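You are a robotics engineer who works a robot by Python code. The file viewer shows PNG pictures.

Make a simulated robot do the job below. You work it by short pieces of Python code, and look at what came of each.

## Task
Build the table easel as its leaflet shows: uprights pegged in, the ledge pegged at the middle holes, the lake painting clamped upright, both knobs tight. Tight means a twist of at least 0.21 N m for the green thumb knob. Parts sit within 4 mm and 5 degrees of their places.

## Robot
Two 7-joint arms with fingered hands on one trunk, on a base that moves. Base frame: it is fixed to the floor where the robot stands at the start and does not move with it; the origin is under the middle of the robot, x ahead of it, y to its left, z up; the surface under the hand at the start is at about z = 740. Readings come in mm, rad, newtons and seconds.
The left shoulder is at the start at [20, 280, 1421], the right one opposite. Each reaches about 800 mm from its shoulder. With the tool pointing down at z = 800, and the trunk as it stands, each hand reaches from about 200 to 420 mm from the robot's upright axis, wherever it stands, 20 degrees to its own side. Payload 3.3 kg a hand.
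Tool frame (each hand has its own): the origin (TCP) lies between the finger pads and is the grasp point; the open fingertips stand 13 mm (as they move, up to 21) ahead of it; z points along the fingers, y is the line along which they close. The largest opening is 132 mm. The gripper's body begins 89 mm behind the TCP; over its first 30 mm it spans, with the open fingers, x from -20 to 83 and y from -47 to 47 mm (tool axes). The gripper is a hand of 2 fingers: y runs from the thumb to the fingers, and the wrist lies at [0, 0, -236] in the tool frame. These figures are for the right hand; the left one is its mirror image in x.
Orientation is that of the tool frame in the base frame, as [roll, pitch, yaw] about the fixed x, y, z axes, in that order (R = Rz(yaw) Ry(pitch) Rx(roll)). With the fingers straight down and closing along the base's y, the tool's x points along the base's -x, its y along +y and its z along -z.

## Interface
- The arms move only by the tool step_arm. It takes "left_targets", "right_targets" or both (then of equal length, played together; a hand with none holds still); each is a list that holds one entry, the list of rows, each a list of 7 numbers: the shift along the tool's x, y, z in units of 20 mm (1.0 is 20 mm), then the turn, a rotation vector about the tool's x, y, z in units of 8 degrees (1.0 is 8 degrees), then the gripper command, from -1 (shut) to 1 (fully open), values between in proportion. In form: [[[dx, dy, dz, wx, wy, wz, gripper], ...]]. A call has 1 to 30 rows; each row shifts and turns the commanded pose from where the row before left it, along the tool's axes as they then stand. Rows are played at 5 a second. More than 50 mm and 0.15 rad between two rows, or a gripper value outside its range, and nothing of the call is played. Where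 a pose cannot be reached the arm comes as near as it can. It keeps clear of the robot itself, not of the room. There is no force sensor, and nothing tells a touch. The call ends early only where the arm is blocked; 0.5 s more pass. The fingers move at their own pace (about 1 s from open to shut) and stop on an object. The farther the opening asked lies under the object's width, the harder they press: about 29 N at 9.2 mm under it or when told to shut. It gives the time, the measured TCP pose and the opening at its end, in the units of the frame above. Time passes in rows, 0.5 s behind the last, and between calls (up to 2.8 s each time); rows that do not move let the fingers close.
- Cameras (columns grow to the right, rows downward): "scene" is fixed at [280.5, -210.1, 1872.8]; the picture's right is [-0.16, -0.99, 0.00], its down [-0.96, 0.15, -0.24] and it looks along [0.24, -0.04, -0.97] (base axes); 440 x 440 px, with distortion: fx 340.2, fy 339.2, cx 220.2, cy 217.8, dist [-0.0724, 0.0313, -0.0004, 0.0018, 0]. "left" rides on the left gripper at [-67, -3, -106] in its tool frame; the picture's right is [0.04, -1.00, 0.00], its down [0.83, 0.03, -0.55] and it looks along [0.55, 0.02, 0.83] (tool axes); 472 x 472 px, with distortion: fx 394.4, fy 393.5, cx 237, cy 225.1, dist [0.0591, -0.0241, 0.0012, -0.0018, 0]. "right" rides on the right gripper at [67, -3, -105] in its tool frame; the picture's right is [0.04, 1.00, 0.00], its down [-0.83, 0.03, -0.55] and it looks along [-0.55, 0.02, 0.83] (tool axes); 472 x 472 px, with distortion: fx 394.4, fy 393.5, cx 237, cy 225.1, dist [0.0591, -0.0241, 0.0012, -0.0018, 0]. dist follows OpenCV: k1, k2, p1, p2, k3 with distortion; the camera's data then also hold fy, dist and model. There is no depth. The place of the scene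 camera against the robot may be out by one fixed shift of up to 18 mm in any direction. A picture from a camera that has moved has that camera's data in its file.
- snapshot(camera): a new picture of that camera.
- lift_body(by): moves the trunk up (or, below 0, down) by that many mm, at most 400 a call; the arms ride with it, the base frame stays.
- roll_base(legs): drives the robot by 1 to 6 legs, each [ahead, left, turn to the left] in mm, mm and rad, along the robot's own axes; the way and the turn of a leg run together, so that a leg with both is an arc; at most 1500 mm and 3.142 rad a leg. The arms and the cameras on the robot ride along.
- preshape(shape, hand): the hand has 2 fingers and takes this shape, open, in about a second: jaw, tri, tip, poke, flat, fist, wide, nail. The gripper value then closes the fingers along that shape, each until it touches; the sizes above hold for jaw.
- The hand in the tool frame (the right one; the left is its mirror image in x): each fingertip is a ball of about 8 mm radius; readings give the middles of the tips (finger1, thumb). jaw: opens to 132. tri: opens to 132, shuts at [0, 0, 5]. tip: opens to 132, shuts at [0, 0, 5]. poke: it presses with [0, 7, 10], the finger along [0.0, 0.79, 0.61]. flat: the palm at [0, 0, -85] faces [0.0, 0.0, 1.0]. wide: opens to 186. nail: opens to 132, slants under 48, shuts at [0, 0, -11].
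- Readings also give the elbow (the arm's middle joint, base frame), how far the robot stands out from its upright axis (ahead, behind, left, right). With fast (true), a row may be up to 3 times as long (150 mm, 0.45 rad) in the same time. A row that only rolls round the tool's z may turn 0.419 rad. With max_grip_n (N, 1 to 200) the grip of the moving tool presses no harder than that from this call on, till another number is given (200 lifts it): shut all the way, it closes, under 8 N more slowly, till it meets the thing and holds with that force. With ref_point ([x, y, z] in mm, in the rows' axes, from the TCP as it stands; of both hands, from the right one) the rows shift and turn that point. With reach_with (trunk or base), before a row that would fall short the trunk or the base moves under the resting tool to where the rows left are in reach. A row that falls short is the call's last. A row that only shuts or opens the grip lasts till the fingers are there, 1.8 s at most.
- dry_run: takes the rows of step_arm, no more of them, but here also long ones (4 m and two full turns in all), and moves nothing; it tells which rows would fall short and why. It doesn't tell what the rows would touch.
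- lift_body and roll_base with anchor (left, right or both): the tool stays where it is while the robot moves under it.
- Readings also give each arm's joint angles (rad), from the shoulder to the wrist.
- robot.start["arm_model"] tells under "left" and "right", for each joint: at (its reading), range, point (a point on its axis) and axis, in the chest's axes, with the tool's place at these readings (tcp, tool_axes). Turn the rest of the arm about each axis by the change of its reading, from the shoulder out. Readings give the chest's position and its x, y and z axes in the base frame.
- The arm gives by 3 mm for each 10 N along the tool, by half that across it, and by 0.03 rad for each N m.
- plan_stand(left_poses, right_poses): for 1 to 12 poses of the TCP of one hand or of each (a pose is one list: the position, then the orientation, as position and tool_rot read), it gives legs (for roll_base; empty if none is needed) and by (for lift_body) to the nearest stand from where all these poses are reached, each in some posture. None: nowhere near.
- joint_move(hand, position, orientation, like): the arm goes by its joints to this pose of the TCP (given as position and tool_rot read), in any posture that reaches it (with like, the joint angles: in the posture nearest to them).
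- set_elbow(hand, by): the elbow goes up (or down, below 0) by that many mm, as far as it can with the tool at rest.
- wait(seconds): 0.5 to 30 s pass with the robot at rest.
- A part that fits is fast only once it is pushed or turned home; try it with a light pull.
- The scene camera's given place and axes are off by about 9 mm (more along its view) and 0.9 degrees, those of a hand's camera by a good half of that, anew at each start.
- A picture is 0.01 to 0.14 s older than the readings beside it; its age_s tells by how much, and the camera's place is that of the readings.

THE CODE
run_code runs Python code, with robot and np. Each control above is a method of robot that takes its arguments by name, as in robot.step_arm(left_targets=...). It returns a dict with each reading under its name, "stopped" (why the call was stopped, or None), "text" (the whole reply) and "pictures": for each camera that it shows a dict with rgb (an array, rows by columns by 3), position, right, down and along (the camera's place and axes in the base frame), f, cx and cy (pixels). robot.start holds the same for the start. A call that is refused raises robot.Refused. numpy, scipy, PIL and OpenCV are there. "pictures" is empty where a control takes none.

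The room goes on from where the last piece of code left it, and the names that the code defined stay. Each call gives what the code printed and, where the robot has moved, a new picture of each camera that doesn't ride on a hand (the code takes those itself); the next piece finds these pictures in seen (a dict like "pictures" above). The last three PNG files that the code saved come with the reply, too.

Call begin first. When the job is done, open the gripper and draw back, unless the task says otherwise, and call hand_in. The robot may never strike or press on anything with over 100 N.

Request:
begin()

```text
The code runs in /workdir/runs/start0.
time: 0.0
left_position: [282.8, -16.5, 1168.2]
left_tool_rot: [3.141, -0.002, -3.142]
left_finger_gap: 132.1
left_shape: jaw
left_fingertips: [[-0.5, 74.4, 5.2], [-0.2, -74.5, 4.8]]
left_joint angles: [1.899, -0.229, -1.684, 1.655, -1.354, 0.298, -1.244]
left_elbow: [281.2, 186.4, 1509.4]
right_position: [370.1, -317.3, 986.4]
right_tool_rot: [3.14, -0.002, 3.141]
right_finger_gap: 131.8
right_shape: jaw
right_fingertips: [[0.5, 74.1, 4.7], [-0.1, -73.3, 5.1]]
right_joint angles: [0.227, -0.007, 0.154, 1.765, -0.103, -1.986, -1.625]
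right_elbow: [114.0, -279.2, 1143.7]
trunk travel left (down, up): [-702.0, 59.0]
robot x, y, heading: [-4.3, 0.7, 0.003]
stands out: [410.0, 280.0, 341.0, 402.0]
chest position: [4.4, -1.6, 1418.7]
chest axes: [[1.0, 0.0, -0.0037], [0.0, 1.0, 0.0013], [0.0037, -0.0013, 1.0]]
at 0 s; pictures: scene
```

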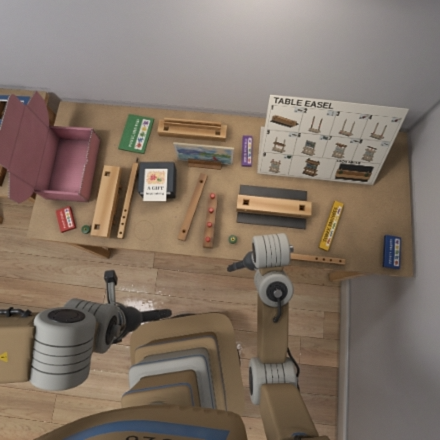

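```python
import numpy as np, cv2
from PIL import Image
print(robot.start.keys())
print(robot.start['arm_model'])
def sv(p,name,s=2):
    im=Image.fromarray(p['rgb']); im=im.resize((im.width*s,im.height*s),Image.LANCZOS); im.save(name)
p=robot.start['pictures']['scene']
print({k:v for k,v in p.items() if k!='rgb'})
sv(p,'scene.png',3)
r=robot.snapshot(camera='right'); print(r['text']); sv(r['pictures']['right'],'r.png')
print({k:v for k,v in r['pictures']['right'].items() if k!='rgb'})
r=robot.snapshot(camera='left'); sv(r['pictures']['left'],'l.png')
```

```text
dict_keys(['stopped', 'text', 'time', 'left_position', 'left_tool_rot', 'left_finger_gap', 'left_shape', 'left_fingertips', 'left_joint angles', 'left_elbow', 'right_position', 'right_tool_rot', 'right_finger_gap', 'right_shape', 'right_fingertips', 'right_joint angles', 'right_elbow', 'trunk travel left (down, up)', 'robot x, y, heading', 'stands out', 'chest position', 'chest axes', 'pictures', 'arm_model'])
{'left': {'at': [1.89822, -0.22864, -1.68442, 1.65405, -1.35455, 0.29932, -1.24407], 'range': [[-1.15192, 2.96706], [-0.40143, 2.56563], [-2.56563, 2.56563], [0.03491, 2.51327], [-1.46608, 1.46608], [-2.00713, 2.00713], [-3.00197, 3.00197]], 'point': [[15.5, 215.9, 0.7], [15.5, 282.0, 0.6], [96.0, 262.2, 28.2], [278.8, 188.7, 87.7], [254.4, -7.2, 55.6], [274.6, -14.0, -11.9], [274.9, -14.1, -66.9]], 'axis': [[0.0, -1.0, 0.0013], [-0.3246, 0.0012, 0.9458], [-0.9212, 0.2262, -0.3165], [0.3468, 0.1093, -0.9315], [-0.9034, 0.3059, -0.3005], [0.3207, 0.9472, 0.0002], [-0.0057, 0.0017, 1.0]], 'slides': [False, False, False, False, False, False, False], 'tcp': [275.9, -14.4, -248.2], 'tool_axes': [[-1.0, -0.0002, -0.0057], [-0.0002, 1.0, -0.0017], [0.0057, -0.0017, -1.0]]}, 'right': {'at': [0.22724, -0.00733, 0.15289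, 1.764, -0.10228, -1.98671, -1.62455], 'range': [[-1.15192, 2.96706], [-0.40143, 2.56563], [-2.56563, 2.56563], [0.03491, 2.51327], [-1.46608, 1.46608], [-2.00713, 2.00713], [-3.00197, 3.00197]], 'point': [[15.5, -212.4, 1.2], [15.5, -278.4, 1.3], [35.5, -277.9, -83.7], [109.2, -281.0, -275.8], [299.2, -311.4, -221.0], [363.7, -314.8, -192.0], [364.0, -314.9, -247.0]], 'axis': [[0.0, -1.0, 0.0013], [-0.9736, -0.0003, -0.2283], [0.2283, 0.0061, -0.9736], [-0.1466, -0.9884, -0.0406], [0.4088, -0.0232, -0.9123], [-0.0539, -0.9985, 0.0012], [0.0058, -0.0015, -1.0]], 'slides': [False, False, False, False, False, False, False], 'tcp': [365.0, -315.2, -428.3], 'tool_axes': [[-1.0, 0.0001, -0.0058], [0.0001, 1.0, -0.0015], [0.0058, -0.0015, -1.0]]}}
{'position': array([ 280.5, -210.1, 1872.8]), 'right': array([-0.1568, -0.9876,  0.    ]), 'down': array([-0.9579,  0.1521, -0.2435]), 'along': array([ 0.2404, -0.0382, -0.9699]), 'f': 340.2, 'cx': 220.2, 'cy': 217.8, 'fy': 339.2, 'dist': array([-0.0724,  0.0313, -0.0004,  0.0018,  0.    ]), 'model': 'radial', 'age_s': 0.047}
taken
{'position': array([ 304.8, -320.5, 1092.8]), 'right': array([-0.0409,  0.9992,  0.0016]), 'down': array([0.8331, 0.0331, 0.5522]), 'along': array([ 0.5517,  0.0239, -0.8337]), 'f': 394.4, 'cx': 237.0, 'cy': 225.1, 'fy': 393.5, 'dist': array([ 0.0591, -0.0241,  0.0012, -0.0018,  0.    ]), 'model': 'radial', 'age_s': 0.023}
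at 0 s; pictures: scene.png, r.png, l.png
```

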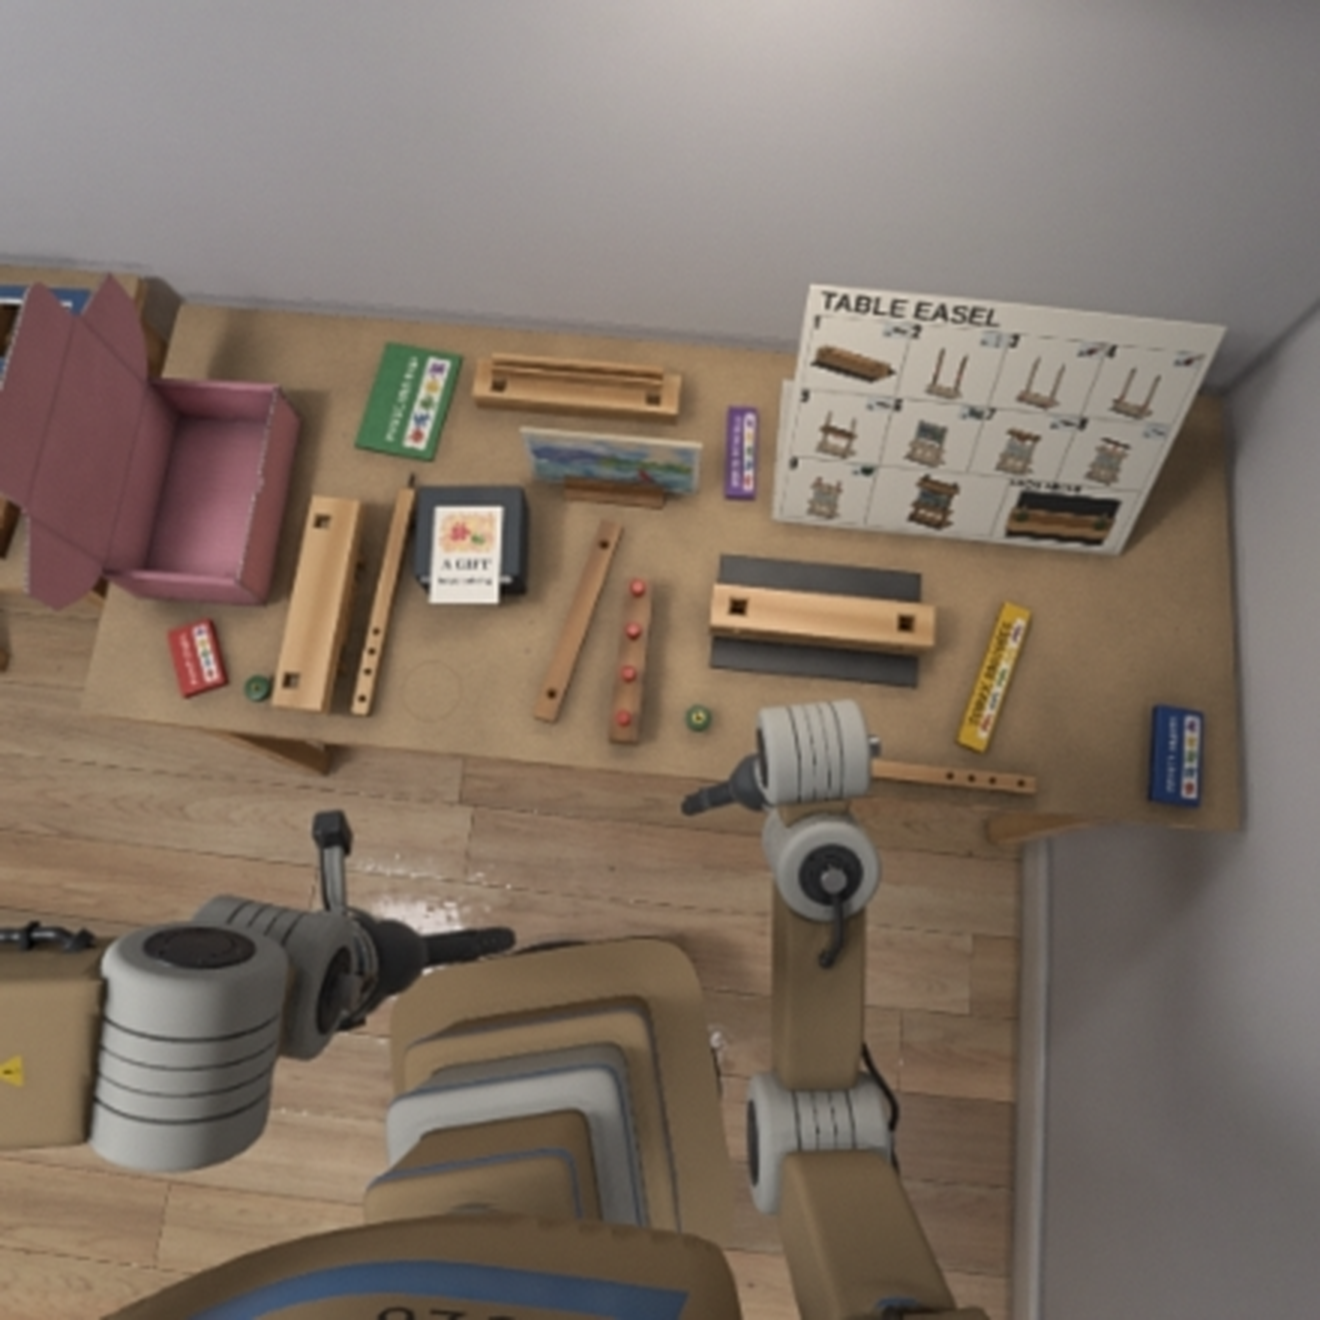

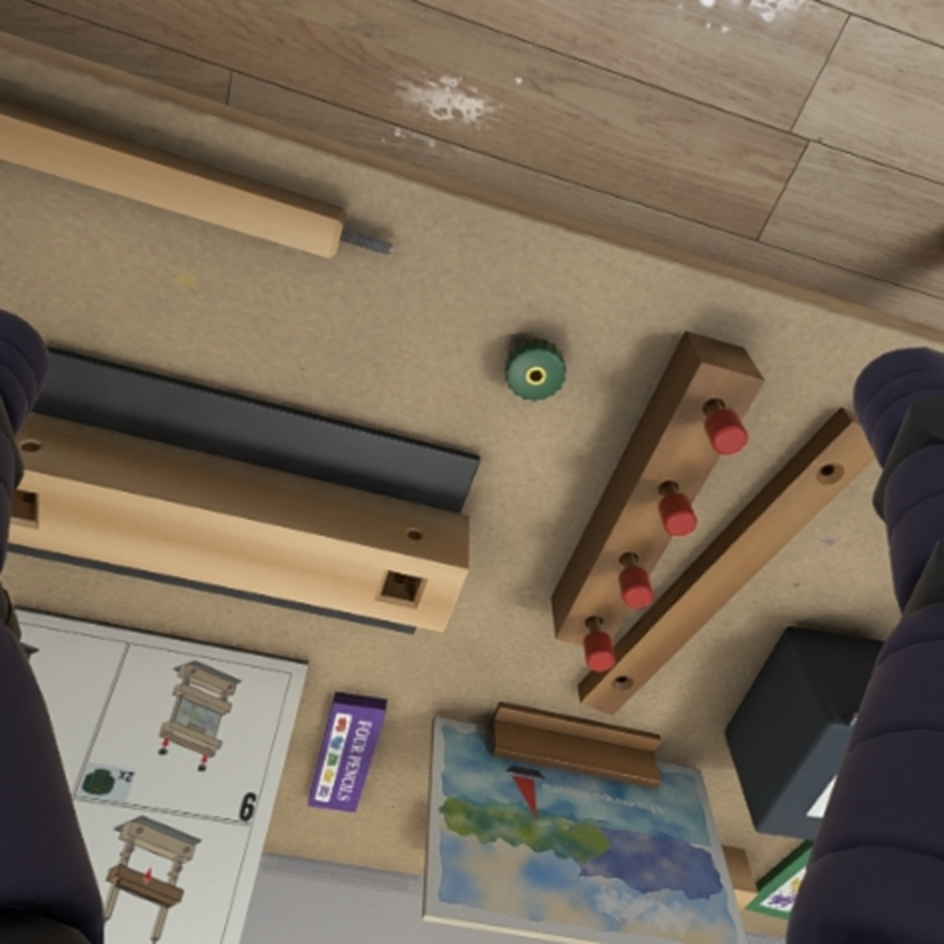

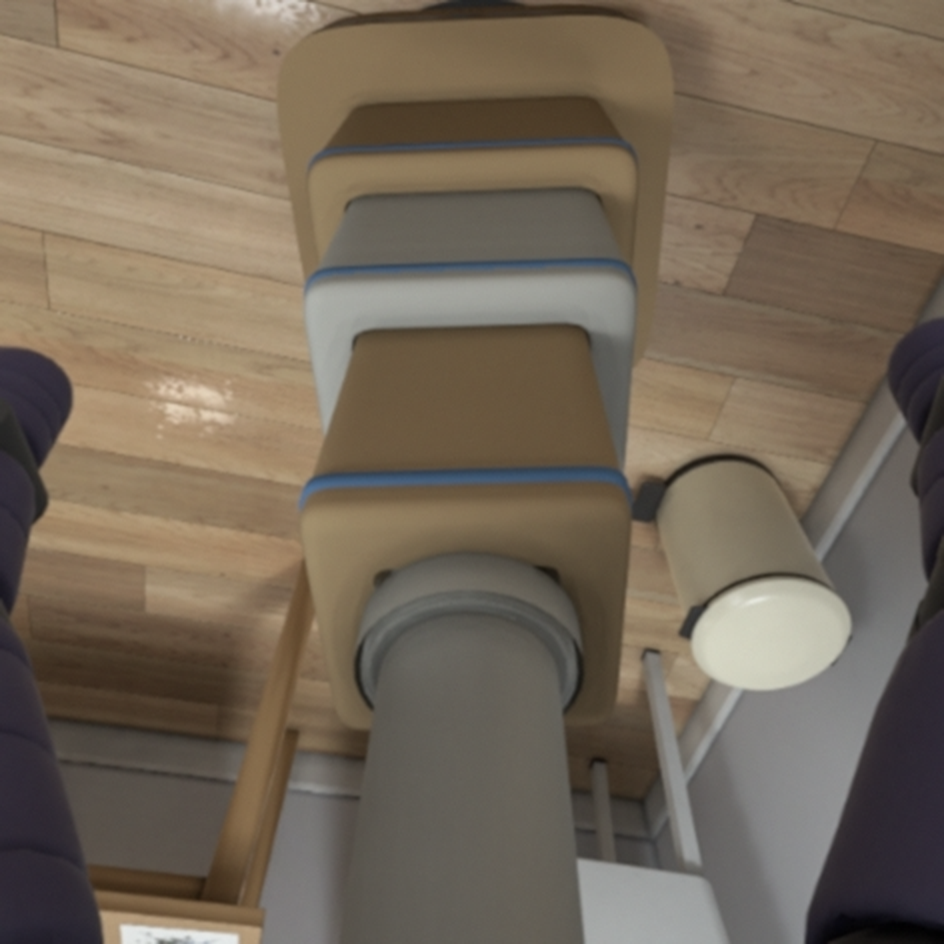

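```python
from scipy.spatial.transform import Rotation as Rot
import time, pickle
ST=dict(robot.start)
def upd(r):
    for k,v in r.items():
        if k not in('pictures','text'): ST[k]=v
    return r
def rpy2R(a): return Rot.from_euler('xyz',a).as_matrix()
def R2rpy(R): return Rot.from_matrix(R).as_euler('xyz')
def pose(h): return np.array(ST[h+'_position'],float), rpy2R(ST[h+'_tool_rot'])
def Kof(p): return np.array([[p['f'],0,p['cx']],[0,p['fy'],p['cy']],[0,0,1.]])
def Rc(p): 
    R=np.array([p['right'],p['down'],p['along']],float).T
    U,S,V=np.linalg.svd(R); return U@V
def ray(p,uv):
    n=cv2.undistortPoints(np.array([[uv]],float),Kof(p),np.array(p['dist'],float))[0,0]
    d=Rc(p)@np.array([n[0],n[1],1.]); return np.array(p['position'],float),d/np.linalg.norm(d)
def onz(p,uv,z):
    o,d=ray(p,uv); return o+d*(z-o[2])/d[2]
def proj(p,X):
    X=np.atleast_2d(np.array(X,float)); Xc=(X-np.array(p['position']))@Rc(p)
    uv,_=cv2.projectPoints(Xc,np.zeros(3),np.zeros(3),Kof(p),np.array(p['dist'],float)); return uv[:,0,:]
def tri(obs):
    A=np.zeros((3,3));b=np.zeros(3);rs=[]
    for p,uv in obs:
        o,d=ray(p,uv);M=np.eye(3)-np.outer(d,d);A+=M;b+=M@o;rs.append((o,M))
    X=np.linalg.solve(A,b); return X,[round(float(np.linalg.norm(M@(X-o))),2) for o,M in rs]
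np.set_printoptions(precision=2,suppress=True,linewidth=160)
S0=robot.start['pictures']['scene']
for n,uv,z in [('tableFL',(85,712),740),('tableFR',(1243,828),740),('tableBL',(182,305),740),('tableBR',(1226,392),740),
 ('leafBL',(775,520),740),('leafBR',(1120,555),740),('leafTL',(810,286),1000),('leafTR',(1224,326),1000),
 ('baseL',(738,607),790),('baseR',(906,623),790),('knob1',(698,718),760),('knob2',(257,687),760),('peg1',(638,588),790),('peg4',(624,718),790),
 ('upr1 foot',(1035,786),750),('upr2 foot',(361,712),750),('upr2 top',(408,490),750),('paintL',(523,430),880),('paintR',(702,445),880),('stand',(615,492),750),
 ('ledge L',(498,385),770),('ledge R',(653,399),770),('clamp a',(322,521),770),('clamp b',(291,681),770),('bar a',(604,544),750),('bar b',(552,693),750)]:
    print(n,onz(S0,(uv[0]/3-1/3,uv[1]/3-1/3),z))
```

```text
tableFL [597.75 414.28 740.  ]
tableFR [ 260.79 -865.13  740.  ]
tableBL [1116.4   281.98  740.  ]
tableBR [  785.93 -1004.83   740.  ]
leafBL [ 702.97 -413.26  740.  ]
leafBR [ 596.51 -811.36  740.  ]
leafTL [ 842.84 -446.41 1000.  ]
leafTR [ 740.03 -842.57 1000.  ]
baseL [ 589.26 -344.76  790.  ]
baseR [ 542.   -525.21  790.  ]
knob1 [ 478.14 -282.29  760.  ]
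knob2 [590.39 203.56 760.  ]
peg1 [ 628.49 -238.77  790.  ]
peg4 [ 485.29 -201.6   790.  ]
upr1 foot [ 344.96 -639.09  750.  ]
upr2 foot [545.67  90.89 750.  ]
upr2 top [806.13  12.41 750.  ]
paintL [ 794.44 -141.78  880.  ]
paintR [ 746.73 -327.45  880.  ]
stand [ 763.88 -230.94  750.  ]
ledge L [ 915.57 -111.54  770.  ]
ledge R [ 867.04 -292.7   770.  ]
clamp a [774.44 111.99 770.  ]
clamp b [588.49 160.99 770.  ]
bar a [ 701.02 -208.77  750.  ]
bar b [ 533.83 -125.46  750.  ]
at 0 s; pictures: none, as the robot has not moved
```

```python
GRIP={'left':1.0,'right':1.0}
def Rz(a): return Rot.from_euler('z',a,degrees=True).as_matrix()
def Ry(a): return Rot.from_euler('y',a,degrees=True).as_matrix()
def Rx(a): return Rot.from_euler('x',a,degrees=True).as_matrix()
RD=np.diag([-1.,1,-1])
def mkrows(p0,R0,p1,R1,g,step=40,astep=0.13,n=None):
    p0=np.array(p0,float);p1=np.array(p1,float)
    rv=Rot.from_matrix(R0.T@R1).as_rotvec()
    if n is None: n=max(1,int(np.ceil(max(np.linalg.norm(p1-p0)/step,np.linalg.norm(rv)/astep))))
    rows=[];R=R0.copy()
    for i in range(n):
        d=R.T@(p1-p0)/n
        rows.append([*(d/20),*(np.degrees(rv/n)/8),g]); R=R@Rot.from_rotvec(rv/n).as_matrix()
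    return [[float(x) for x in r] for r in rows]
def dry(h,p1,R1,p0=None,R0=None):
    if p0 is None: p0,R0=pose(h)
    rows=mkrows(p0,R0,p1,R1,GRIP[h],step=48,astep=0.145)
    if len(rows)>30: rows=mkrows(p0,R0,p1,R1,GRIP[h],n=30)
    r=robot.dry_run(**{h+'_targets':[rows]}); return r['text']
TH=-14.8
Rl=Rz(TH-15)@Ry(-35)@RD
print(Rl)
print(dry('right',[520,-520,1000],Rl))
print(dry('right',[480,-500,1020],Rl))
```

```text
[[-0.71  0.5   0.5 ]
 [ 0.41  0.87 -0.29]
 [-0.57  0.   -0.82]]
every row is in reach
right fingertips at the last pose, as now bent (base frame): [[559.0, -457.0, 999.0], [486.0, -585.0, 999.0]]
every row is in reach
right fingertips at the last pose, as now bent (base frame): [[519.0, -436.0, 1019.0], [446.0, -565.0, 1019.0]]
at 0 s; pictures: scene
```

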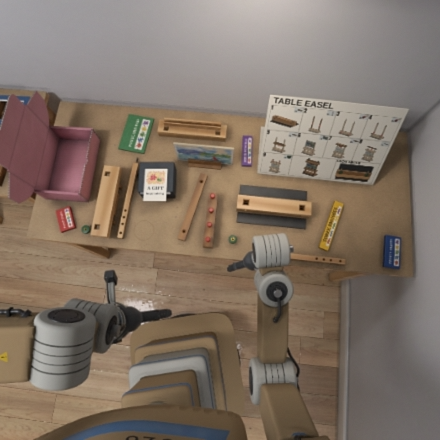

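```python
CMD={}
def step(h,rows,**kw):
    r=robot.step_arm(**{h+'_targets':[rows]},**kw); upd(r)
    if r['stopped']: print('STOPPED',r['stopped'])
    return r
def perr(h,p1,R1):
    p,R=pose(h); return np.array(p1)-p, np.degrees(Rot.from_matrix(R1@R.T).as_rotvec())
def move(h,p1,R1=None,g=None,step_mm=40,astep=0.13,verbose=True,frm=None,**kw):
    p0,R0=pose(h) if frm is None else frm
    if R1 is None: R1=R0
    if g is not None: GRIP[h]=g
    rows=mkrows(p0,R0,p1,R1,GRIP[h],step_mm,astep)
    for i in range(0,len(rows),30):
        r=step(h,rows[i:i+30],**kw)
        if r['stopped']: break
    CMD[h]=(np.array(p1,float),R1.copy())
    if verbose:
        e,a=perr(h,p1,R1); print(h,'at',pose(h)[0],'err',e,a,'gap',ST[h+'_finger_gap'],'t',ST['time'])
    return r
PICS=[]
def snap(cam,name=None,s=2,rot=False):
    r=robot.snapshot(camera=cam); upd(r); p=r['pictures'][cam]; 
    if cam!='scene':
        p['tcp']=pose(cam); p['gap']=ST[cam+'_finger_gap']
    PICS.append(p); p['id']=len(PICS)-1
    if name:
        im=Image.fromarray(p['rgb'][::-1,::-1] if rot else p['rgb']); im.resize((im.width*s,im.height*s),Image.LANCZOS).save(name)
    print('pic',p['id'],cam,p['position'])
    return p
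Rl=Rz(TH)@Ry(-30)@RD
r=move('right',[520,-560,1020],Rl); print(r['text']); print(r['pictures'].keys())
p=snap('right','r.png',3,rot=True)
```

```text
right at [ 519.6 -559.8 1022.3] err [ 0.4 -0.2 -2.3] [ 0.02  0.14 -0.11] gap 131.8 t 2.2
time: 2.2
left_position: [282.4, -16.4, 1168.1]
left_tool_rot: [3.139, -0.002, -3.142]
left_finger_gap: 132.1
left_shape: jaw
left_fingertips: [[-0.5, 74.4, 5.2], [-0.2, -74.5, 4.8]]
left_joint angles: [1.897, -0.225, -1.682, 1.663, -1.354, 0.297, -1.239]
left_elbow: [284.1, 190.0, 1507.2]
right_position: [519.6, -559.8, 1022.3]
right_tool_rot: [-3.142, 0.526, 2.885]
right_finger_gap: 131.8
right_shape: jaw
right_fingertips: [[0.5, 74.1, 4.7], [-0.1, -73.3, 5.1]]
right_joint angles: [0.569, 0.223, 0.677, 1.216, -0.157, -1.312, -1.885]
right_elbow: [188.9, -362.1, 1192.9]
right joints allow a turn about the tool's z of: [6.283, -3.142]
trunk travel left (down, up): [-702.0, 59.0]
robot x, y, heading: [-4.3, 0.7, 0.003]
stands out: [552.0, 280.0, 340.0, 645.0]
chest position: [5.2, -2.6, 1419.5]
chest axes: [[1.0, 0.0, -0.0041], [0.0, 1.0, 0.0021], [0.0041, -0.0021, 1.0]]
dict_keys([])
pic 0 right [ 410.9 -536.  1080. ]
at 2 s; pictures: scene, r.png
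```

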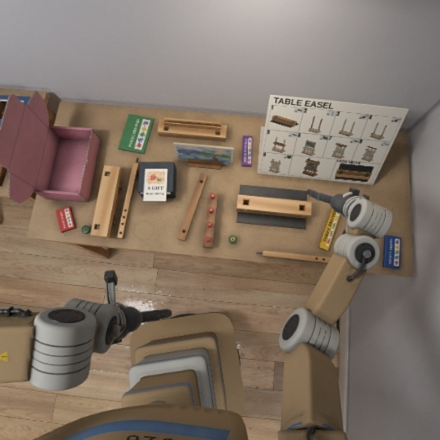

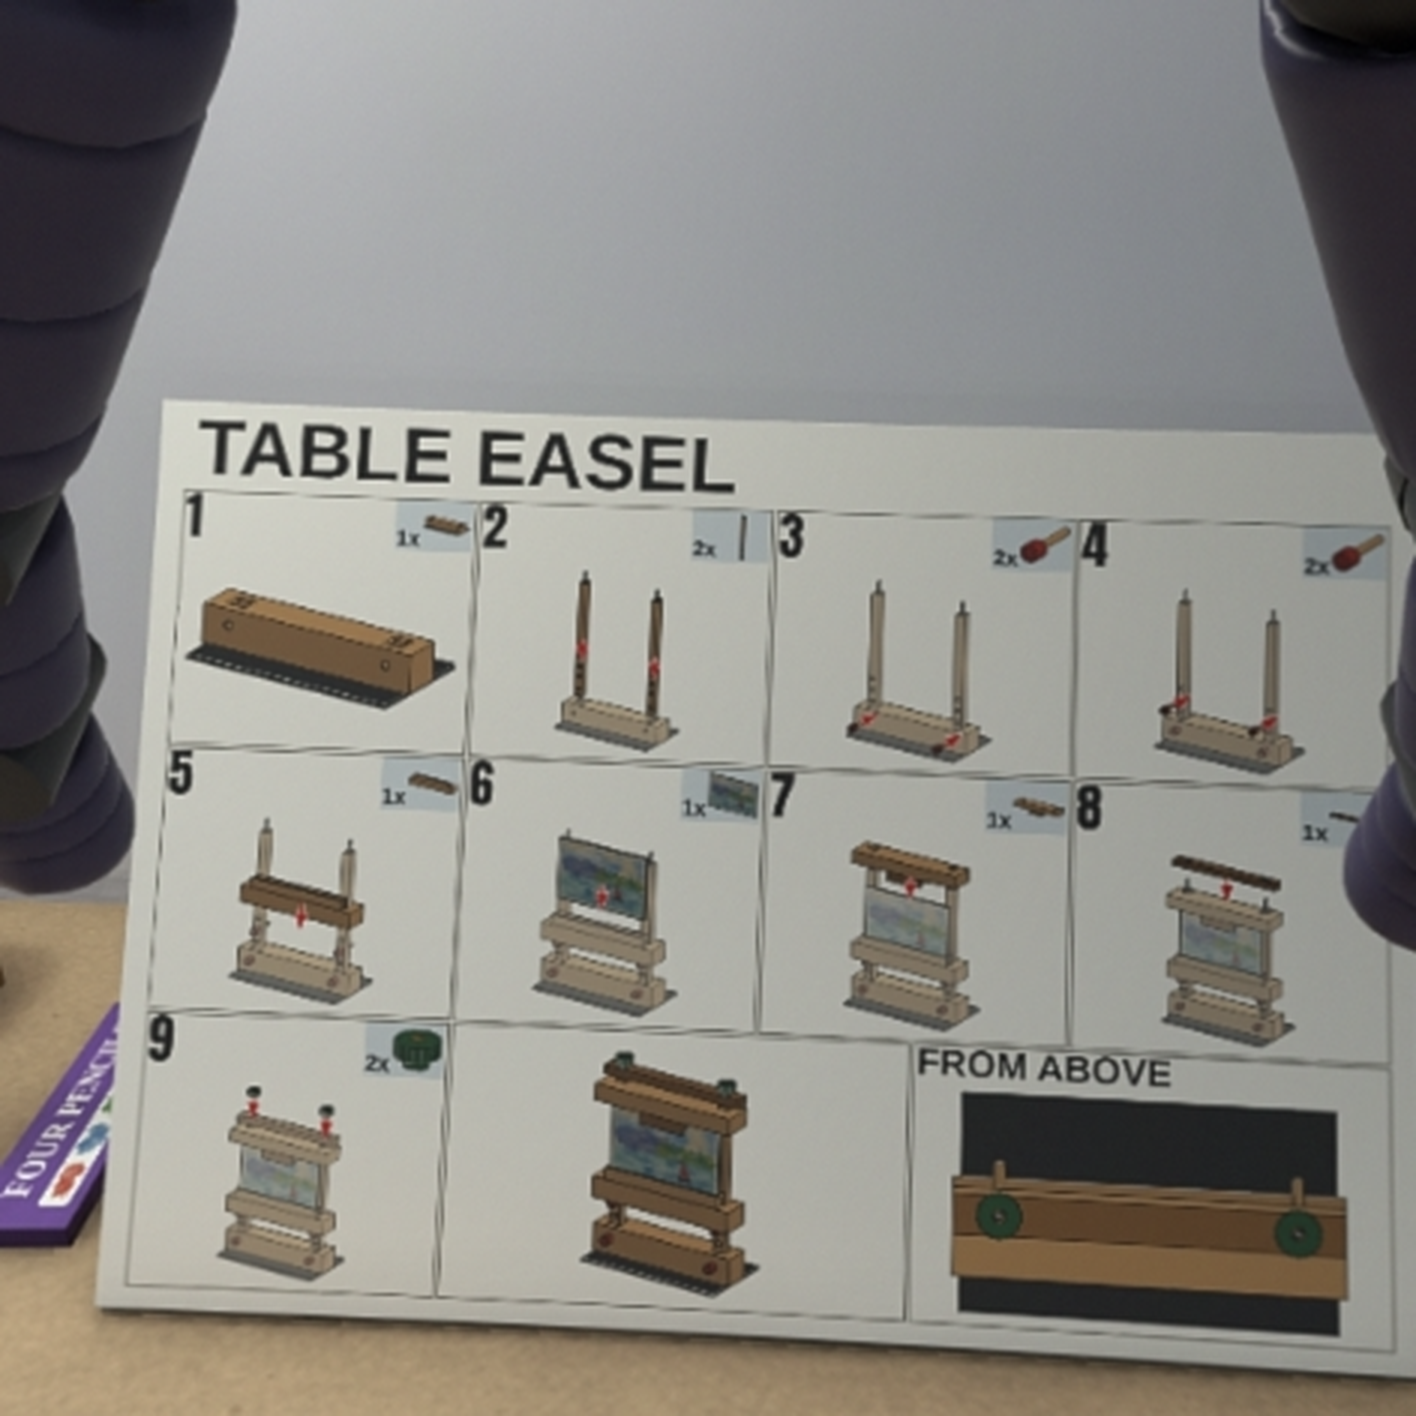

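```python
def U(u,v,s=2,rot=False):
    u=(u+0.5)/s-0.5; v=(v+0.5)/s-0.5
    return (471-u,471-v) if rot else (u,v)
p0=PICS[0]
TL,e=tri([(p0,U(163,400,3,True)),(S0,U(810,286,3))]);print(TL,e)
BL,e=tri([(p0,U(98,1305,3,True)),(S0,U(775,520,3))]);print(BL,e)
Q,e=tri([(p0,U(1393,1350,3,True)),(S0,U(1113,549,3))]);print(Q,e)
Q2,e=tri([(p0,U(1390,527,3,True)),(S0,U(1203,358,3))]);print(Q2,e)
nL=np.cross(Q-BL,TL-BL);nL/=np.linalg.norm(nL);print(nL)
def onplane(p,uv,X0,n):
    o,d=ray(p,uv); return o+d*((X0-o)@n)/(d@n)
for nm,uv in [('1/2',(470,630)),('3/4',(1070,660)),('5/6',(460,900)),('7/8',(1070,920)),('fin',(670,1170)),('above',(1150,1200))]:
    print(nm,onplane(p0,U(*uv,3,True),BL,nL))
```

```text
[ 844.68 -449.49  999.43] [2.95, 2.95]
[ 701.64 -413.4   749.04] [2.5, 2.5]
[ 597.59 -790.89  766.65] [0.14, 0.14]
[ 720.17 -826.67  976.91] [0.11, 0.11]
[-0.82  0.25  0.51]
1/2 [ 778.8  -544.23  939.21]
3/4 [ 722.7  -727.29  938.58]
5/6 [ 735.64 -534.16  864.05]
7/8 [ 682.58 -717.84  868.68]
fin [ 676.39 -591.31  796.  ]
above [ 635.46 -730.1   798.14]
at 2 s; pictures: none, as the robot has not moved
```

```python
CAMT={'right':np.array([67,-3,-105.]),'left':np.array([-67,-3,-106.])}
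CAMA={'right':np.array([-0.55,0.02,0.83]),'left':np.array([0.55,0.02,0.83])}
def lookpose(h,X,R,dist):
    a=R@CAMA[h]; a/=np.linalg.norm(a); c=np.array(X)-dist*a; return c-R@CAMT[h]
Rl=Rz(-17)@Ry(-25)@RD
tg=[[765,-560,915],[705,-720,905],[715,-530,835],[660,-670,815]]
for t in tg:
    P=lookpose('right',t,Rl,200); print(P,(P-BL)@nL,dry('right',P,Rl)[:200])
```

```text
[ 702.11 -541.84  952.54] 70.59368712970796 right hand would fall short: row 2, 3, 4, 5 (row 2: the arm is stretched; short by 4.0 mm and 0.0 rad; no clear posture reaches the last pose from here; it does with the base 200.0 mm ahead and 0.0 to
[ 642.11 -701.84  942.54] 74.84693457302971 right hand would fall short: row 2, 3, 4, 5 (row 2: the arm is stretched; short by 17.0 mm and 0.0 rad; no clear posture reaches the last pose from here; it does with the base 200.0 mm ahead and 0.0 t
[ 652.11 -511.84  872.54] 78.77313624265581 right hand would fall short: row 3, 4, 5 (row 3: the arm is stretched; short by 37.0 mm and 0.017 rad; the last pose is in reach with the trunk moved by -350.0 mm; with reach_with the robot looks for 
[ 597.11 -651.84  852.54] 78.8503530534378 right hand would fall short: row 2, 3, 4, 5 (row 2: the arm is stretched; short by 9.0 mm and 0.0 rad; no clear posture reaches the last pose from here; it does with the base 100.0 mm ahead and 0.0 to
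at 2 s; pictures: scene
```

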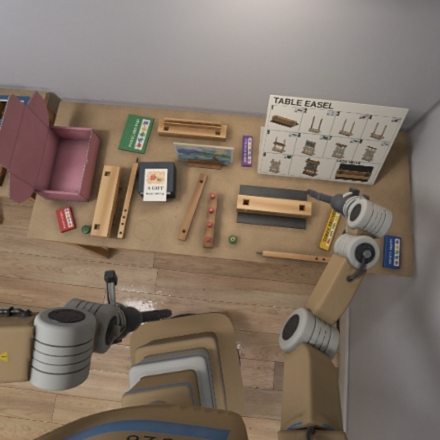

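```python
AM=robot.start['arm_model']
def fk_chest(h,q,pts=False):
    m=AM[h]; T=np.eye(4); P=[]
    for i in range(7):
        a=np.array(m['axis'][i]);a=a/np.linalg.norm(a); pt=np.array(m['point'][i])
        P.append((T@np.r_[pt,1])[:3])
        R=Rot.from_rotvec(a*(q[i]-m['at'][i])).as_matrix(); E=np.eye(4);E[:3,:3]=R;E[:3,3]=pt-R@pt; T=T@E
    R0=np.array(m['tool_axes']).T; u,s,v=np.linalg.svd(R0);R0=u@v
    p=(T@np.r_[m['tcp'],1])[:3]; R=T[:3,:3]@R0
    return (p,R,np.array(P)) if pts else (p,R)
def chest(): 
    R=np.array(ST['chest axes']).T; u,s,v=np.linalg.svd(R); return np.array(ST['chest position']),u@v
c,Rch=chest()
for h in ('left','right'):
    p,R=fk_chest(h,ST[h+'_joint angles']); print(h,c+Rch@p,R2rpy(Rch@R),pose(h)[0])
    p,R,P=fk_chest(h,np.zeros(7),True); print(p,'\n',R,'\n',P)
    print('mirror test',fk_chest(h,[0.227,-0.007,0.154,1.765,-0.103,-1.986,-1.625]))
RT=Rz(TH)
def toT(X): return np.array(X)@RT
def frT(X): return RT@np.array(X,float)
for nm,uv,z in [('legL',(325,772),0),('legR',(1003,842),0),('baseFR',(690,960),250),('baseF',(560,940),250),('col1',(640,1000),450),('col3',(575,1150),900),('wall',(1035,1000),0)]:
    X=onz(S0,U(*uv,3),z); print(nm,X,toT(X))
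```

```text
left [ 278.88  -15.89 1170.08] [-3.14  0.    3.14] [ 282.4  -16.4 1168.1]
[  18.02  280.96 -795.7 ] 
 [[ 0.  1.  0.]
 [ 1. -0. -0.]
 [-0.  0. -1.]] 
 [[  15.5   215.9     0.7 ]
 [  15.49  282.      0.62]
 [  15.71  281.85  -86.75]
 [  44.66  281.64 -290.52]
 [  17.06  281.35 -488.61]
 [  17.25  281.23 -559.4 ]
 [  17.43  281.17 -614.4 ]]
mirror test (array([ 365.21,  318.11, -428.87]), array([[ 1.  ,  0.  ,  0.01],
       [ 0.  , -1.  , -0.  ],
       [ 0.01,  0.  , -1.  ]]))
right [ 515.72 -558.38 1024.96] [-3.14  0.53  2.89] [ 519.6 -559.8 1022.3]
[  17.81 -279.38 -795.  ] 
 [[-0.  1.  0.]
 [ 1.  0. -0.]
 [-0.  0. -1.]] 
 [[  15.5  -212.4     1.2 ]
 [  15.5  -278.4     1.3 ]
 [  15.84 -278.54  -86.02]
 [  44.7  -278.85 -289.76]
 [  16.92 -279.07 -487.89]
 [  17.15 -279.11 -558.69]
 [  17.3  -279.2  -613.69]]
mirror test (array([ 365.17, -315.69, -428.12]), array([[-1.  ,  0.  ,  0.01],
       [ 0.  ,  1.  , -0.  ],
       [-0.01, -0.  , -1.  ]]))
legL [619.79 369.09   0.  ] [504.94 515.17   0.  ]
legR [ 297.66 -842.83    0.  ] [ 503.08 -738.83    0.  ]
baseFR [ 197.26 -240.75  250.  ] [ 252.21 -182.37  250.  ]
baseF [257.78 -47.7  250.  ] [261.41  19.73 250.  ]
col1 [ 166.6  -162.55  450.  ] [ 202.6 -114.6  450. ]
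col3 [  83.67 -100.48  900.  ] [106.56 -75.77 900.  ]
wall [  16.98 -836.06    0.  ] [ 229.99 -803.99    0.  ]
at 2 s; pictures: none, as the robot has not moved
```

```python
RDL=np.diag([1.,-1,-1])
r=move('right',[370,-317,1040],RD)
r=robot.joint_move(hand='left',position=[370,300,1060],orientation=[np.pi,0,0],like=[0.227,-0.007,0.154,1.765,-0.103,-1.986,-1.625]); upd(r); print(r['text'])
```

```text
right at [ 371.4 -315.5 1041.7] err [-1.4 -1.5 -1.7] [ 0.03 -0.06  0.21] gap 131.8 t 7.2
time: 10.5
left_position: [370.5, 298.4, 1060.6]
left_tool_rot: [3.14, 0.001, -0.005]
left_finger_gap: 132.1
left_shape: jaw
left_fingertips: [[-0.5, 74.4, 5.2], [-0.2, -74.5, 4.8]]
left_joint angles: [1.696, 0.717, -2.007, 1.836, -1.203, 0.0, 1.093]
left_elbow: [258.0, 454.7, 1439.2]
right_position: [371.8, -314.1, 1041.1]
right_tool_rot: [-3.14, -0.001, 3.138]
right_finger_gap: 131.8
right_shape: jaw
right_fingertips: [[0.5, 74.1, 4.7], [-0.1, -73.3, 5.1]]
right_joint angles: [1.368, 0.784, -1.567, 1.738, -1.457, -0.168, 0.949]
right_elbow: [239.3, -468.6, 1377.6]
trunk travel left (down, up): [-702.0, 59.0]
robot x, y, heading: [-4.3, 0.7, 0.003]
stands out: [436.0, 280.0, 524.0, 529.0]
chest position: [5.2, 0.1, 1421.9]
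chest axes: [[1.0, 0.0, -0.0044], [0.0, 1.0, 0.0002], [0.0044, -0.0002, 1.0]]
at 11 s; pictures: scene
```

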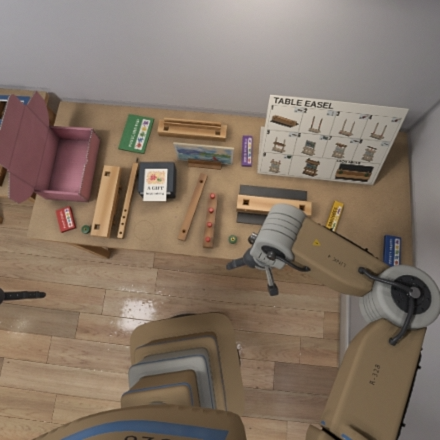

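```python
def base():
    x,y,h=ST['robot x, y, heading']; return toT([x,y,0])[:2],np.degrees(h)-TH
def roll(legs,**kw):
    r=robot.roll_base(legs=legs,**kw); upd(r)
    if r['stopped']: print('STOPPED',r['stopped'])
    print('base T',base(),'stands out',ST['stands out']); return r
def lift(by,**kw):
    r=robot.lift_body(by=by,**kw); upd(r)
    if r['stopped']: print('STOPPED',r['stopped'])
    print('chest',ST['chest position'],'L',toT(pose('left')[0]),'R',toT(pose('right')[0])); return r
r=roll([[0,0,np.radians(TH)-0.003],[220,-110,0]]); print(r['text'])
```

```text
base T (array([ 220.73, -112.76]), np.float64(-0.03960689388832073)) stands out [438.0, 299.0, 523.0, 532.0]
time: 13.6
left_position: [619.7, 26.1, 1060.8]
left_tool_rot: [-3.14, 0.005, -0.269]
left_finger_gap: 132.1
left_shape: jaw
left_fingertips: [[-0.5, 74.4, 5.2], [-0.2, -74.5, 4.8]]
left_joint angles: [1.698, 0.723, -2.005, 1.848, -1.204, -0.003, 1.1]
left_elbow: [546.9, 207.9, 1438.6]
right_position: [462.6, -567.6, 1040.8]
right_tool_rot: [-3.141, -0.004, 2.875]
right_finger_gap: 131.8
right_shape: jaw
right_fingertips: [[0.5, 74.1, 4.7], [-0.1, -73.3, 5.1]]
right_joint angles: [1.367, 0.789, -1.566, 1.749, -1.457, -0.171, 0.955]
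right_elbow: [296.4, -681.1, 1375.5]
trunk travel left (down, up): [-704.0, 57.0]
robot x, y, heading: [184.6, -165.4, -0.259]
stands out: [438.0, 299.0, 523.0, 532.0]
chest position: [193.2, -170.1, 1422.0]
chest axes: [[0.9657, -0.2597, -0.0069], [0.2597, 0.9657, 0.0015], [0.0062, -0.0032, 1.0]]
at 14 s; pictures: scene
```

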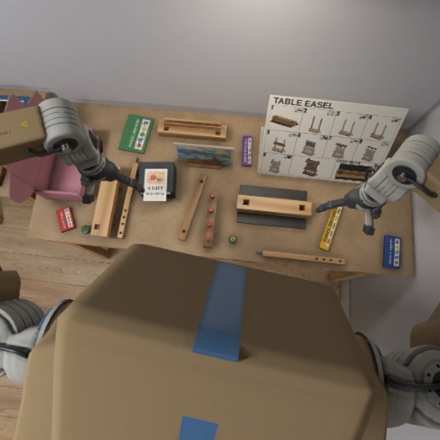

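```python
def pose(h): return RT.T@np.array(ST[h+'_position'],float), RT.T@rpy2R(ST[h+'_tool_rot'])
def picT(p):
    if not p.get('T'):
        for k in('position','right','down','along'): p[k]=RT.T@np.array(p[k],float)
        p['T']=True
    return p
for p in PICS+[S0]: picT(p)
BL=toT(BL);nL=toT(nL)
def snap(cam,name=None,s=2,rot=False):
    r=robot.snapshot(camera=cam); upd(r); p=picT(r['pictures'][cam]); p['cam']=cam
    if cam!='scene':
        p['tcp']=pose(cam); p['gap']=ST[cam+'_finger_gap']
    PICS.append(p); p['id']=len(PICS)-1
    if name:
        im=Image.fromarray(p['rgb'][::-1,::-1] if rot else p['rgb']); im.resize((im.width*s,im.height*s),Image.LANCZOS).save(name)
    print('pic',p['id'],cam,p['position'])
    return p
r=lift(-130,anchor='both')
print(ST['right_joint angles'],toT(ST['right_elbow']))
Rl=Rz(-2)@Ry(-25)@RD
tgT=[toT(t) for t in tg]
for t in tgT:
    P=lookpose('right',t,Rl,200); print(P,(P-BL)@nL,dry('right',P,Rl)[:300])
```

```text
chest [189.8, -167.6, 1291.8] L [ 524.2   329.41 1062.3 ] R [ 681.6 -264.1 1042.6]
[1.934, 0.787, -1.854, 1.909, -1.464, 0.223, 1.103] [ 452.36 -581.54 1362.8 ]
[ 817.22 -344.74  952.54] 70.5905404769806 every row is in reach
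right fingertips at the last pose, as now bent (base frame): [[725.0, -473.0, 946.0], [682.0, -615.0, 947.0]]
[ 800.08 -514.76  942.54] 74.84378792030235 every row is in reach
right fingertips at the last pose, as now bent (base frame): [[665.0, -634.0, 937.0], [622.0, -775.0, 937.0]]
[ 761.22 -328.5   872.54] 78.76998958992846 every row is in reach
right fingertips at the last pose, as now bent (base frame): [[675.0, -444.0, 866.0], [632.0, -585.0, 867.0]]
[ 743.8  -477.91  852.54] 78.84720640071043 every row is in reach
right fingertips at the last pose, as now bent (base frame): [[620.0, -584.0, 847.0], [577.0, -725.0, 847.0]]
at 16 s; pictures: scene
```

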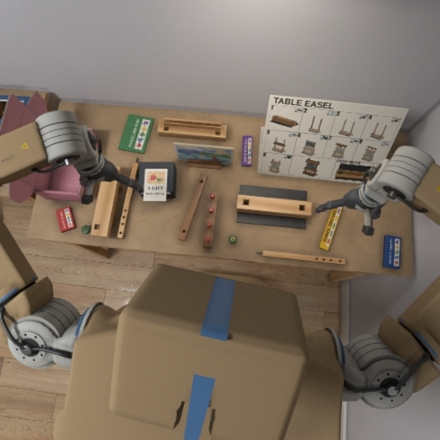

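```python
def lift(by,**kw):
    r=robot.lift_body(by=by,**kw); upd(r)
    if r['stopped']: print('STOPPED',r['stopped'])
    print('chest',toT(ST['chest position']),'L',pose('left')[0],'R',pose('right')[0]); return r
def elb(h): return toT(ST[h+'_elbow'])
move('right',lookpose('right',tgT[1],Rl,200),Rl); print(elb('right')); snap('right','a.png',3,True)
move('right',lookpose('right',tgT[0],Rl,200),Rl); print(elb('right')); snap('right','b.png',3,True);
```

```text
right at [ 800.46 -516.77  940.7 ] err [-0.38  2.01  1.84] [ 0.08 -0.19 -0.28] gap 131.8 t 18.7
[ 482.04 -555.7  1283.5 ]
pic 1 right [ 695.78 -515.57 1007.5 ]
right at [ 816.53 -344.66  954.1 ] err [ 0.69 -0.08 -1.56] [-0.07  0.27  0.27] gap 131.8 t 20.9
[ 528.52 -453.64 1288.6 ]
pic 2 right [ 712.12 -343.69 1020.6 ]
at 21 s; pictures: scene, a.png, b.png
```

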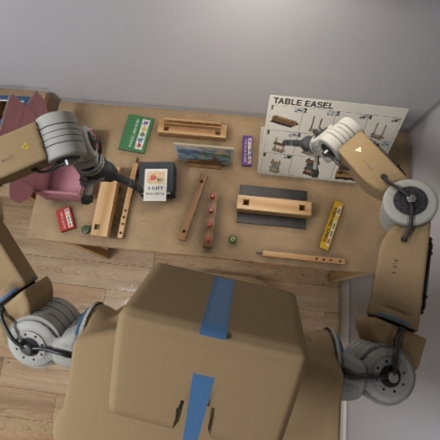

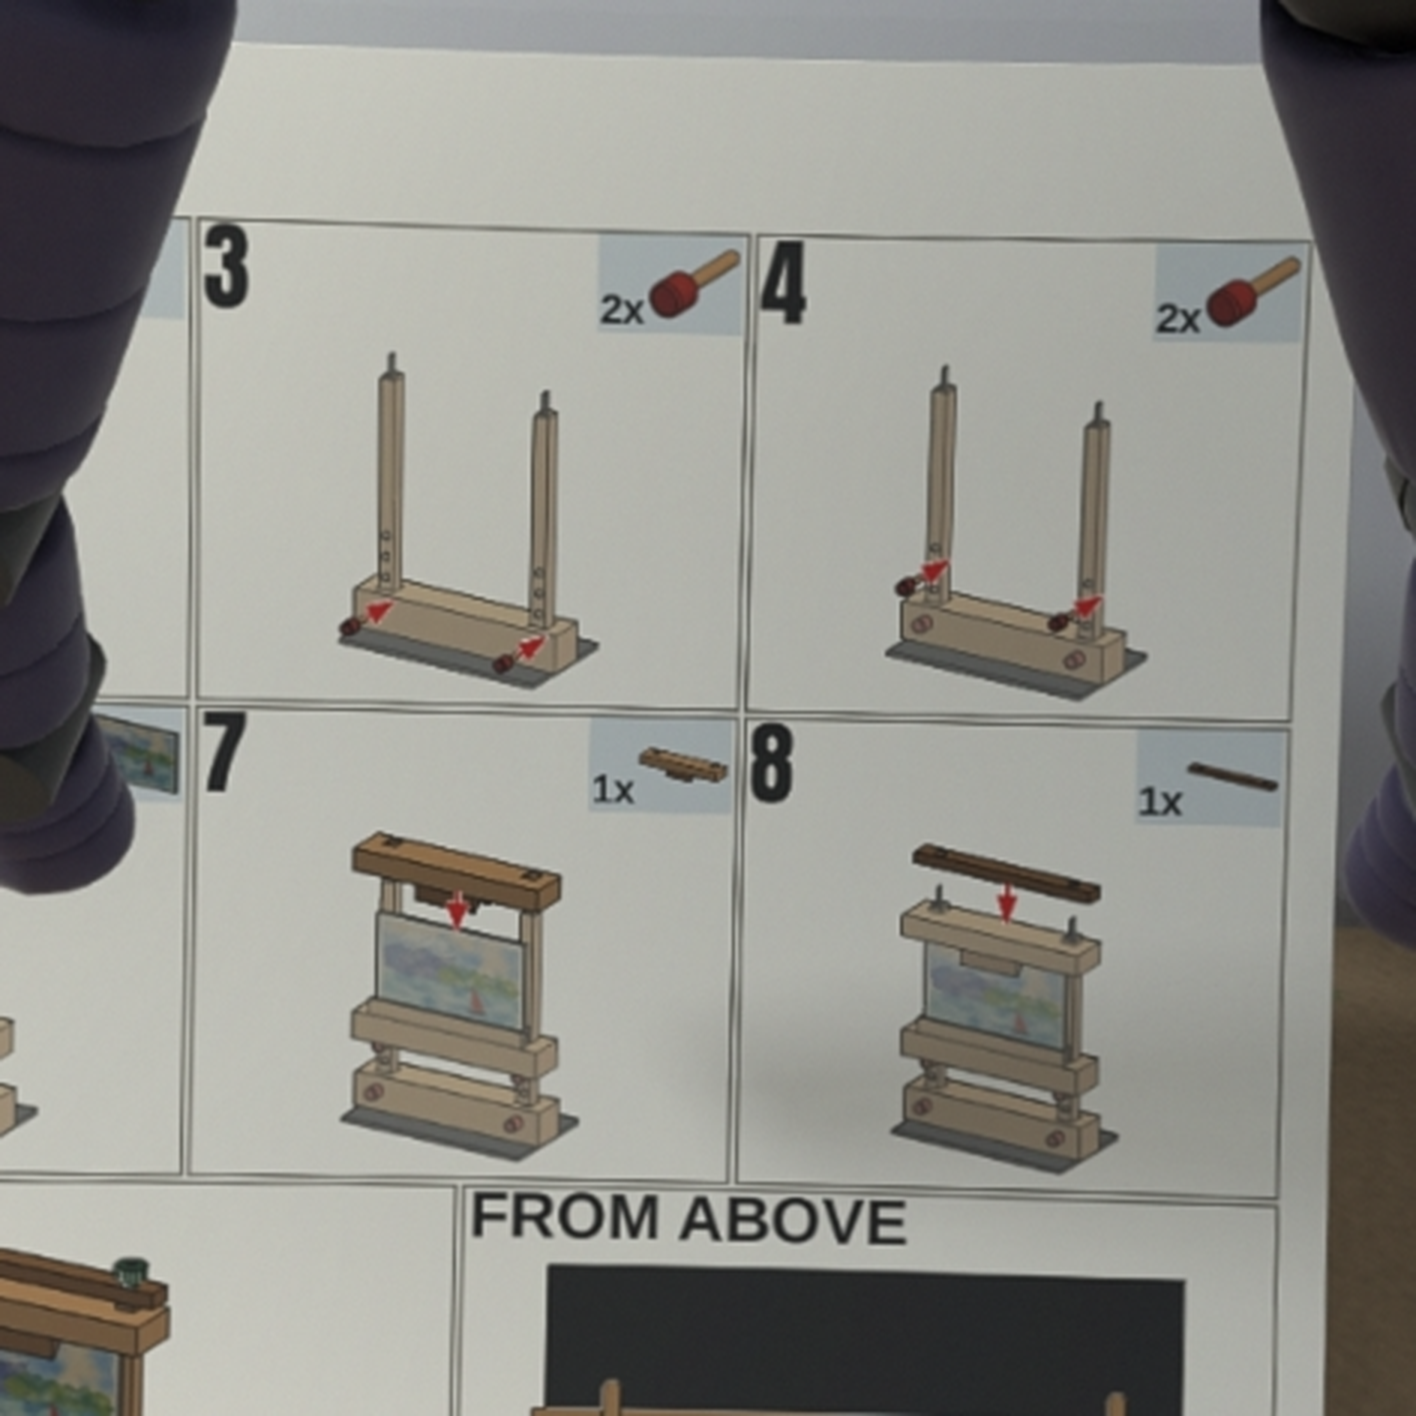

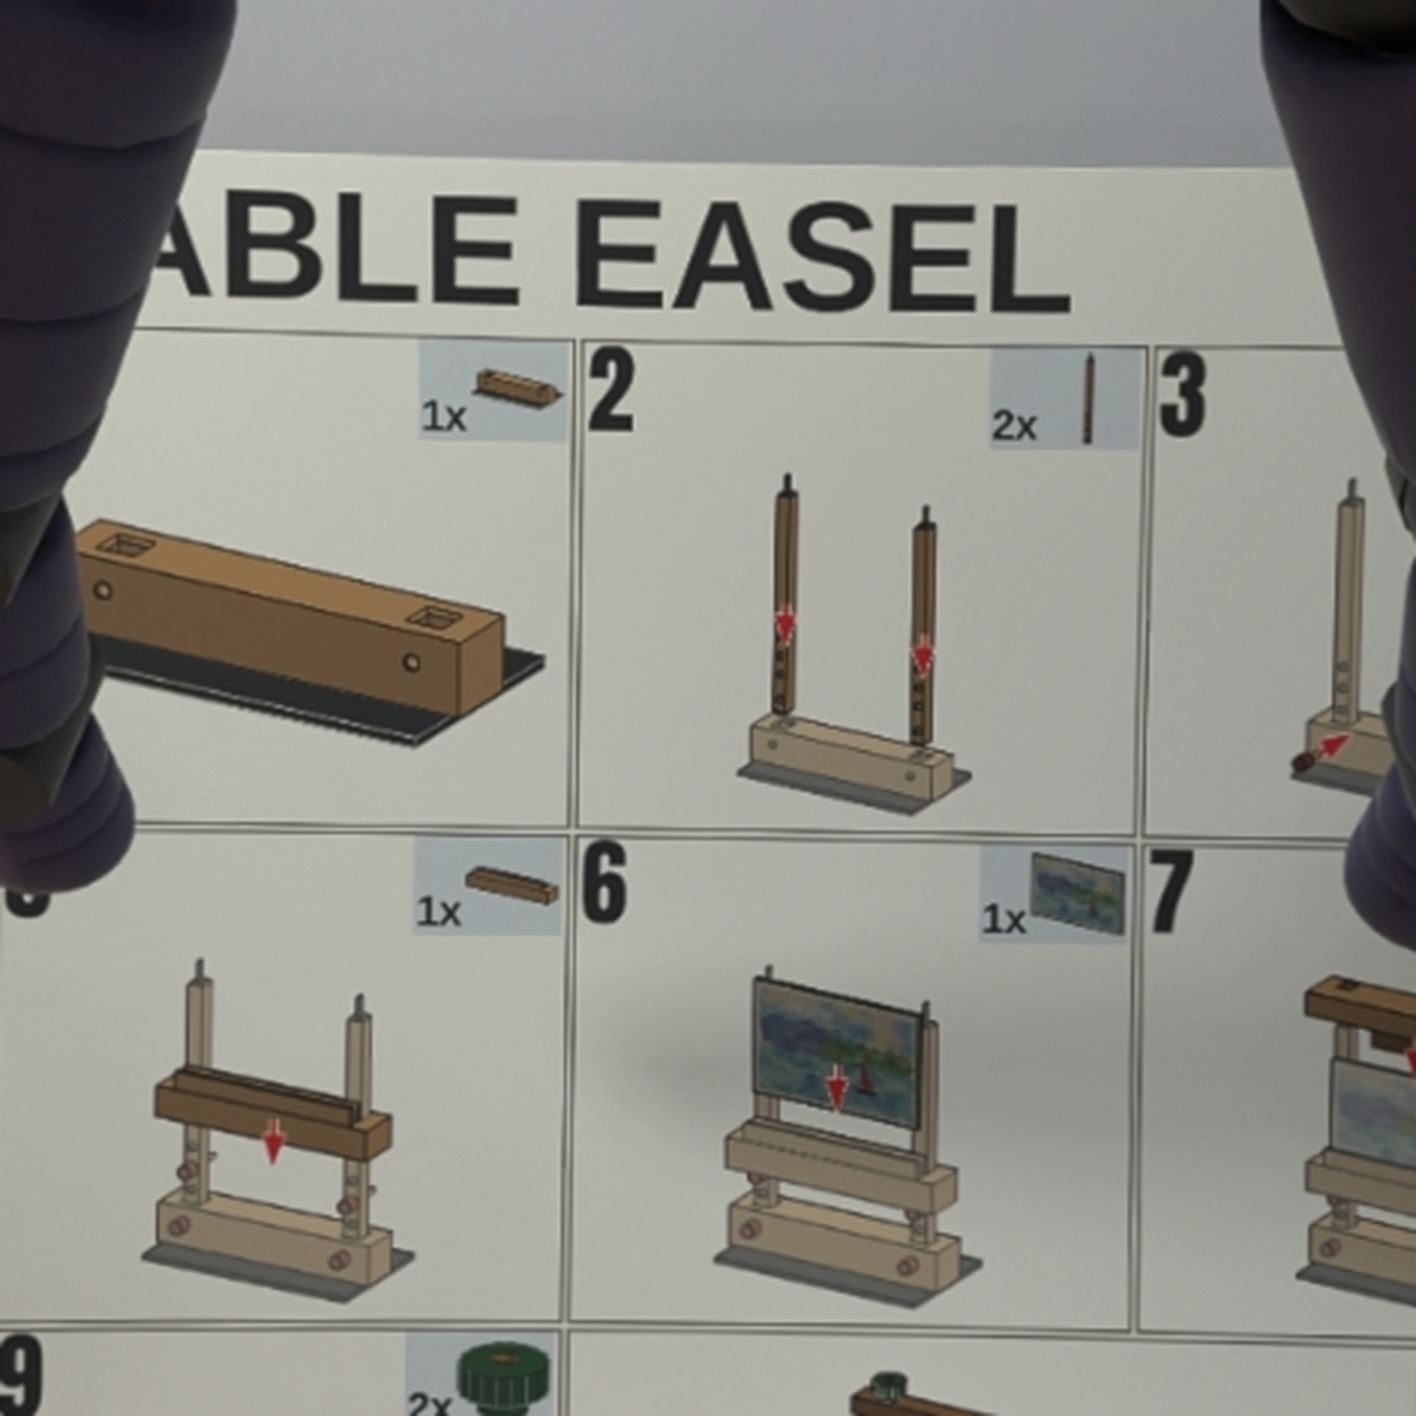

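```python
move('right',lookpose('right',tgT[2]+[0,-15,0],Rl,185),Rl); print(elb('right')); snap('right','a.png',3,True)
move('right',lookpose('right',tgT[3]+[0,-20,0],Rl,185),Rl); print(elb('right')); snap('right','b.png',3,True);
```

```text
right at [ 776.49 -343.44  864.9 ] err [-2.48 -0.21 -0.19] [ 0.08  0.04 -0.23] gap 131.8 t 22.4
[ 518.31 -466.68 1235.8 ]
pic 3 right [ 671.37 -343.7   931.5 ]
right at [ 753.26 -500.59  844.6 ] err [3.33 2.54 0.11] [0.08 0.04 0.35] gap 131.8 t 23.8
[ 470.25 -567.82 1243.1 ]
pic 4 right [ 647.07 -500.31  914.1 ]
at 24 s; pictures: scene, a.png, b.png
```

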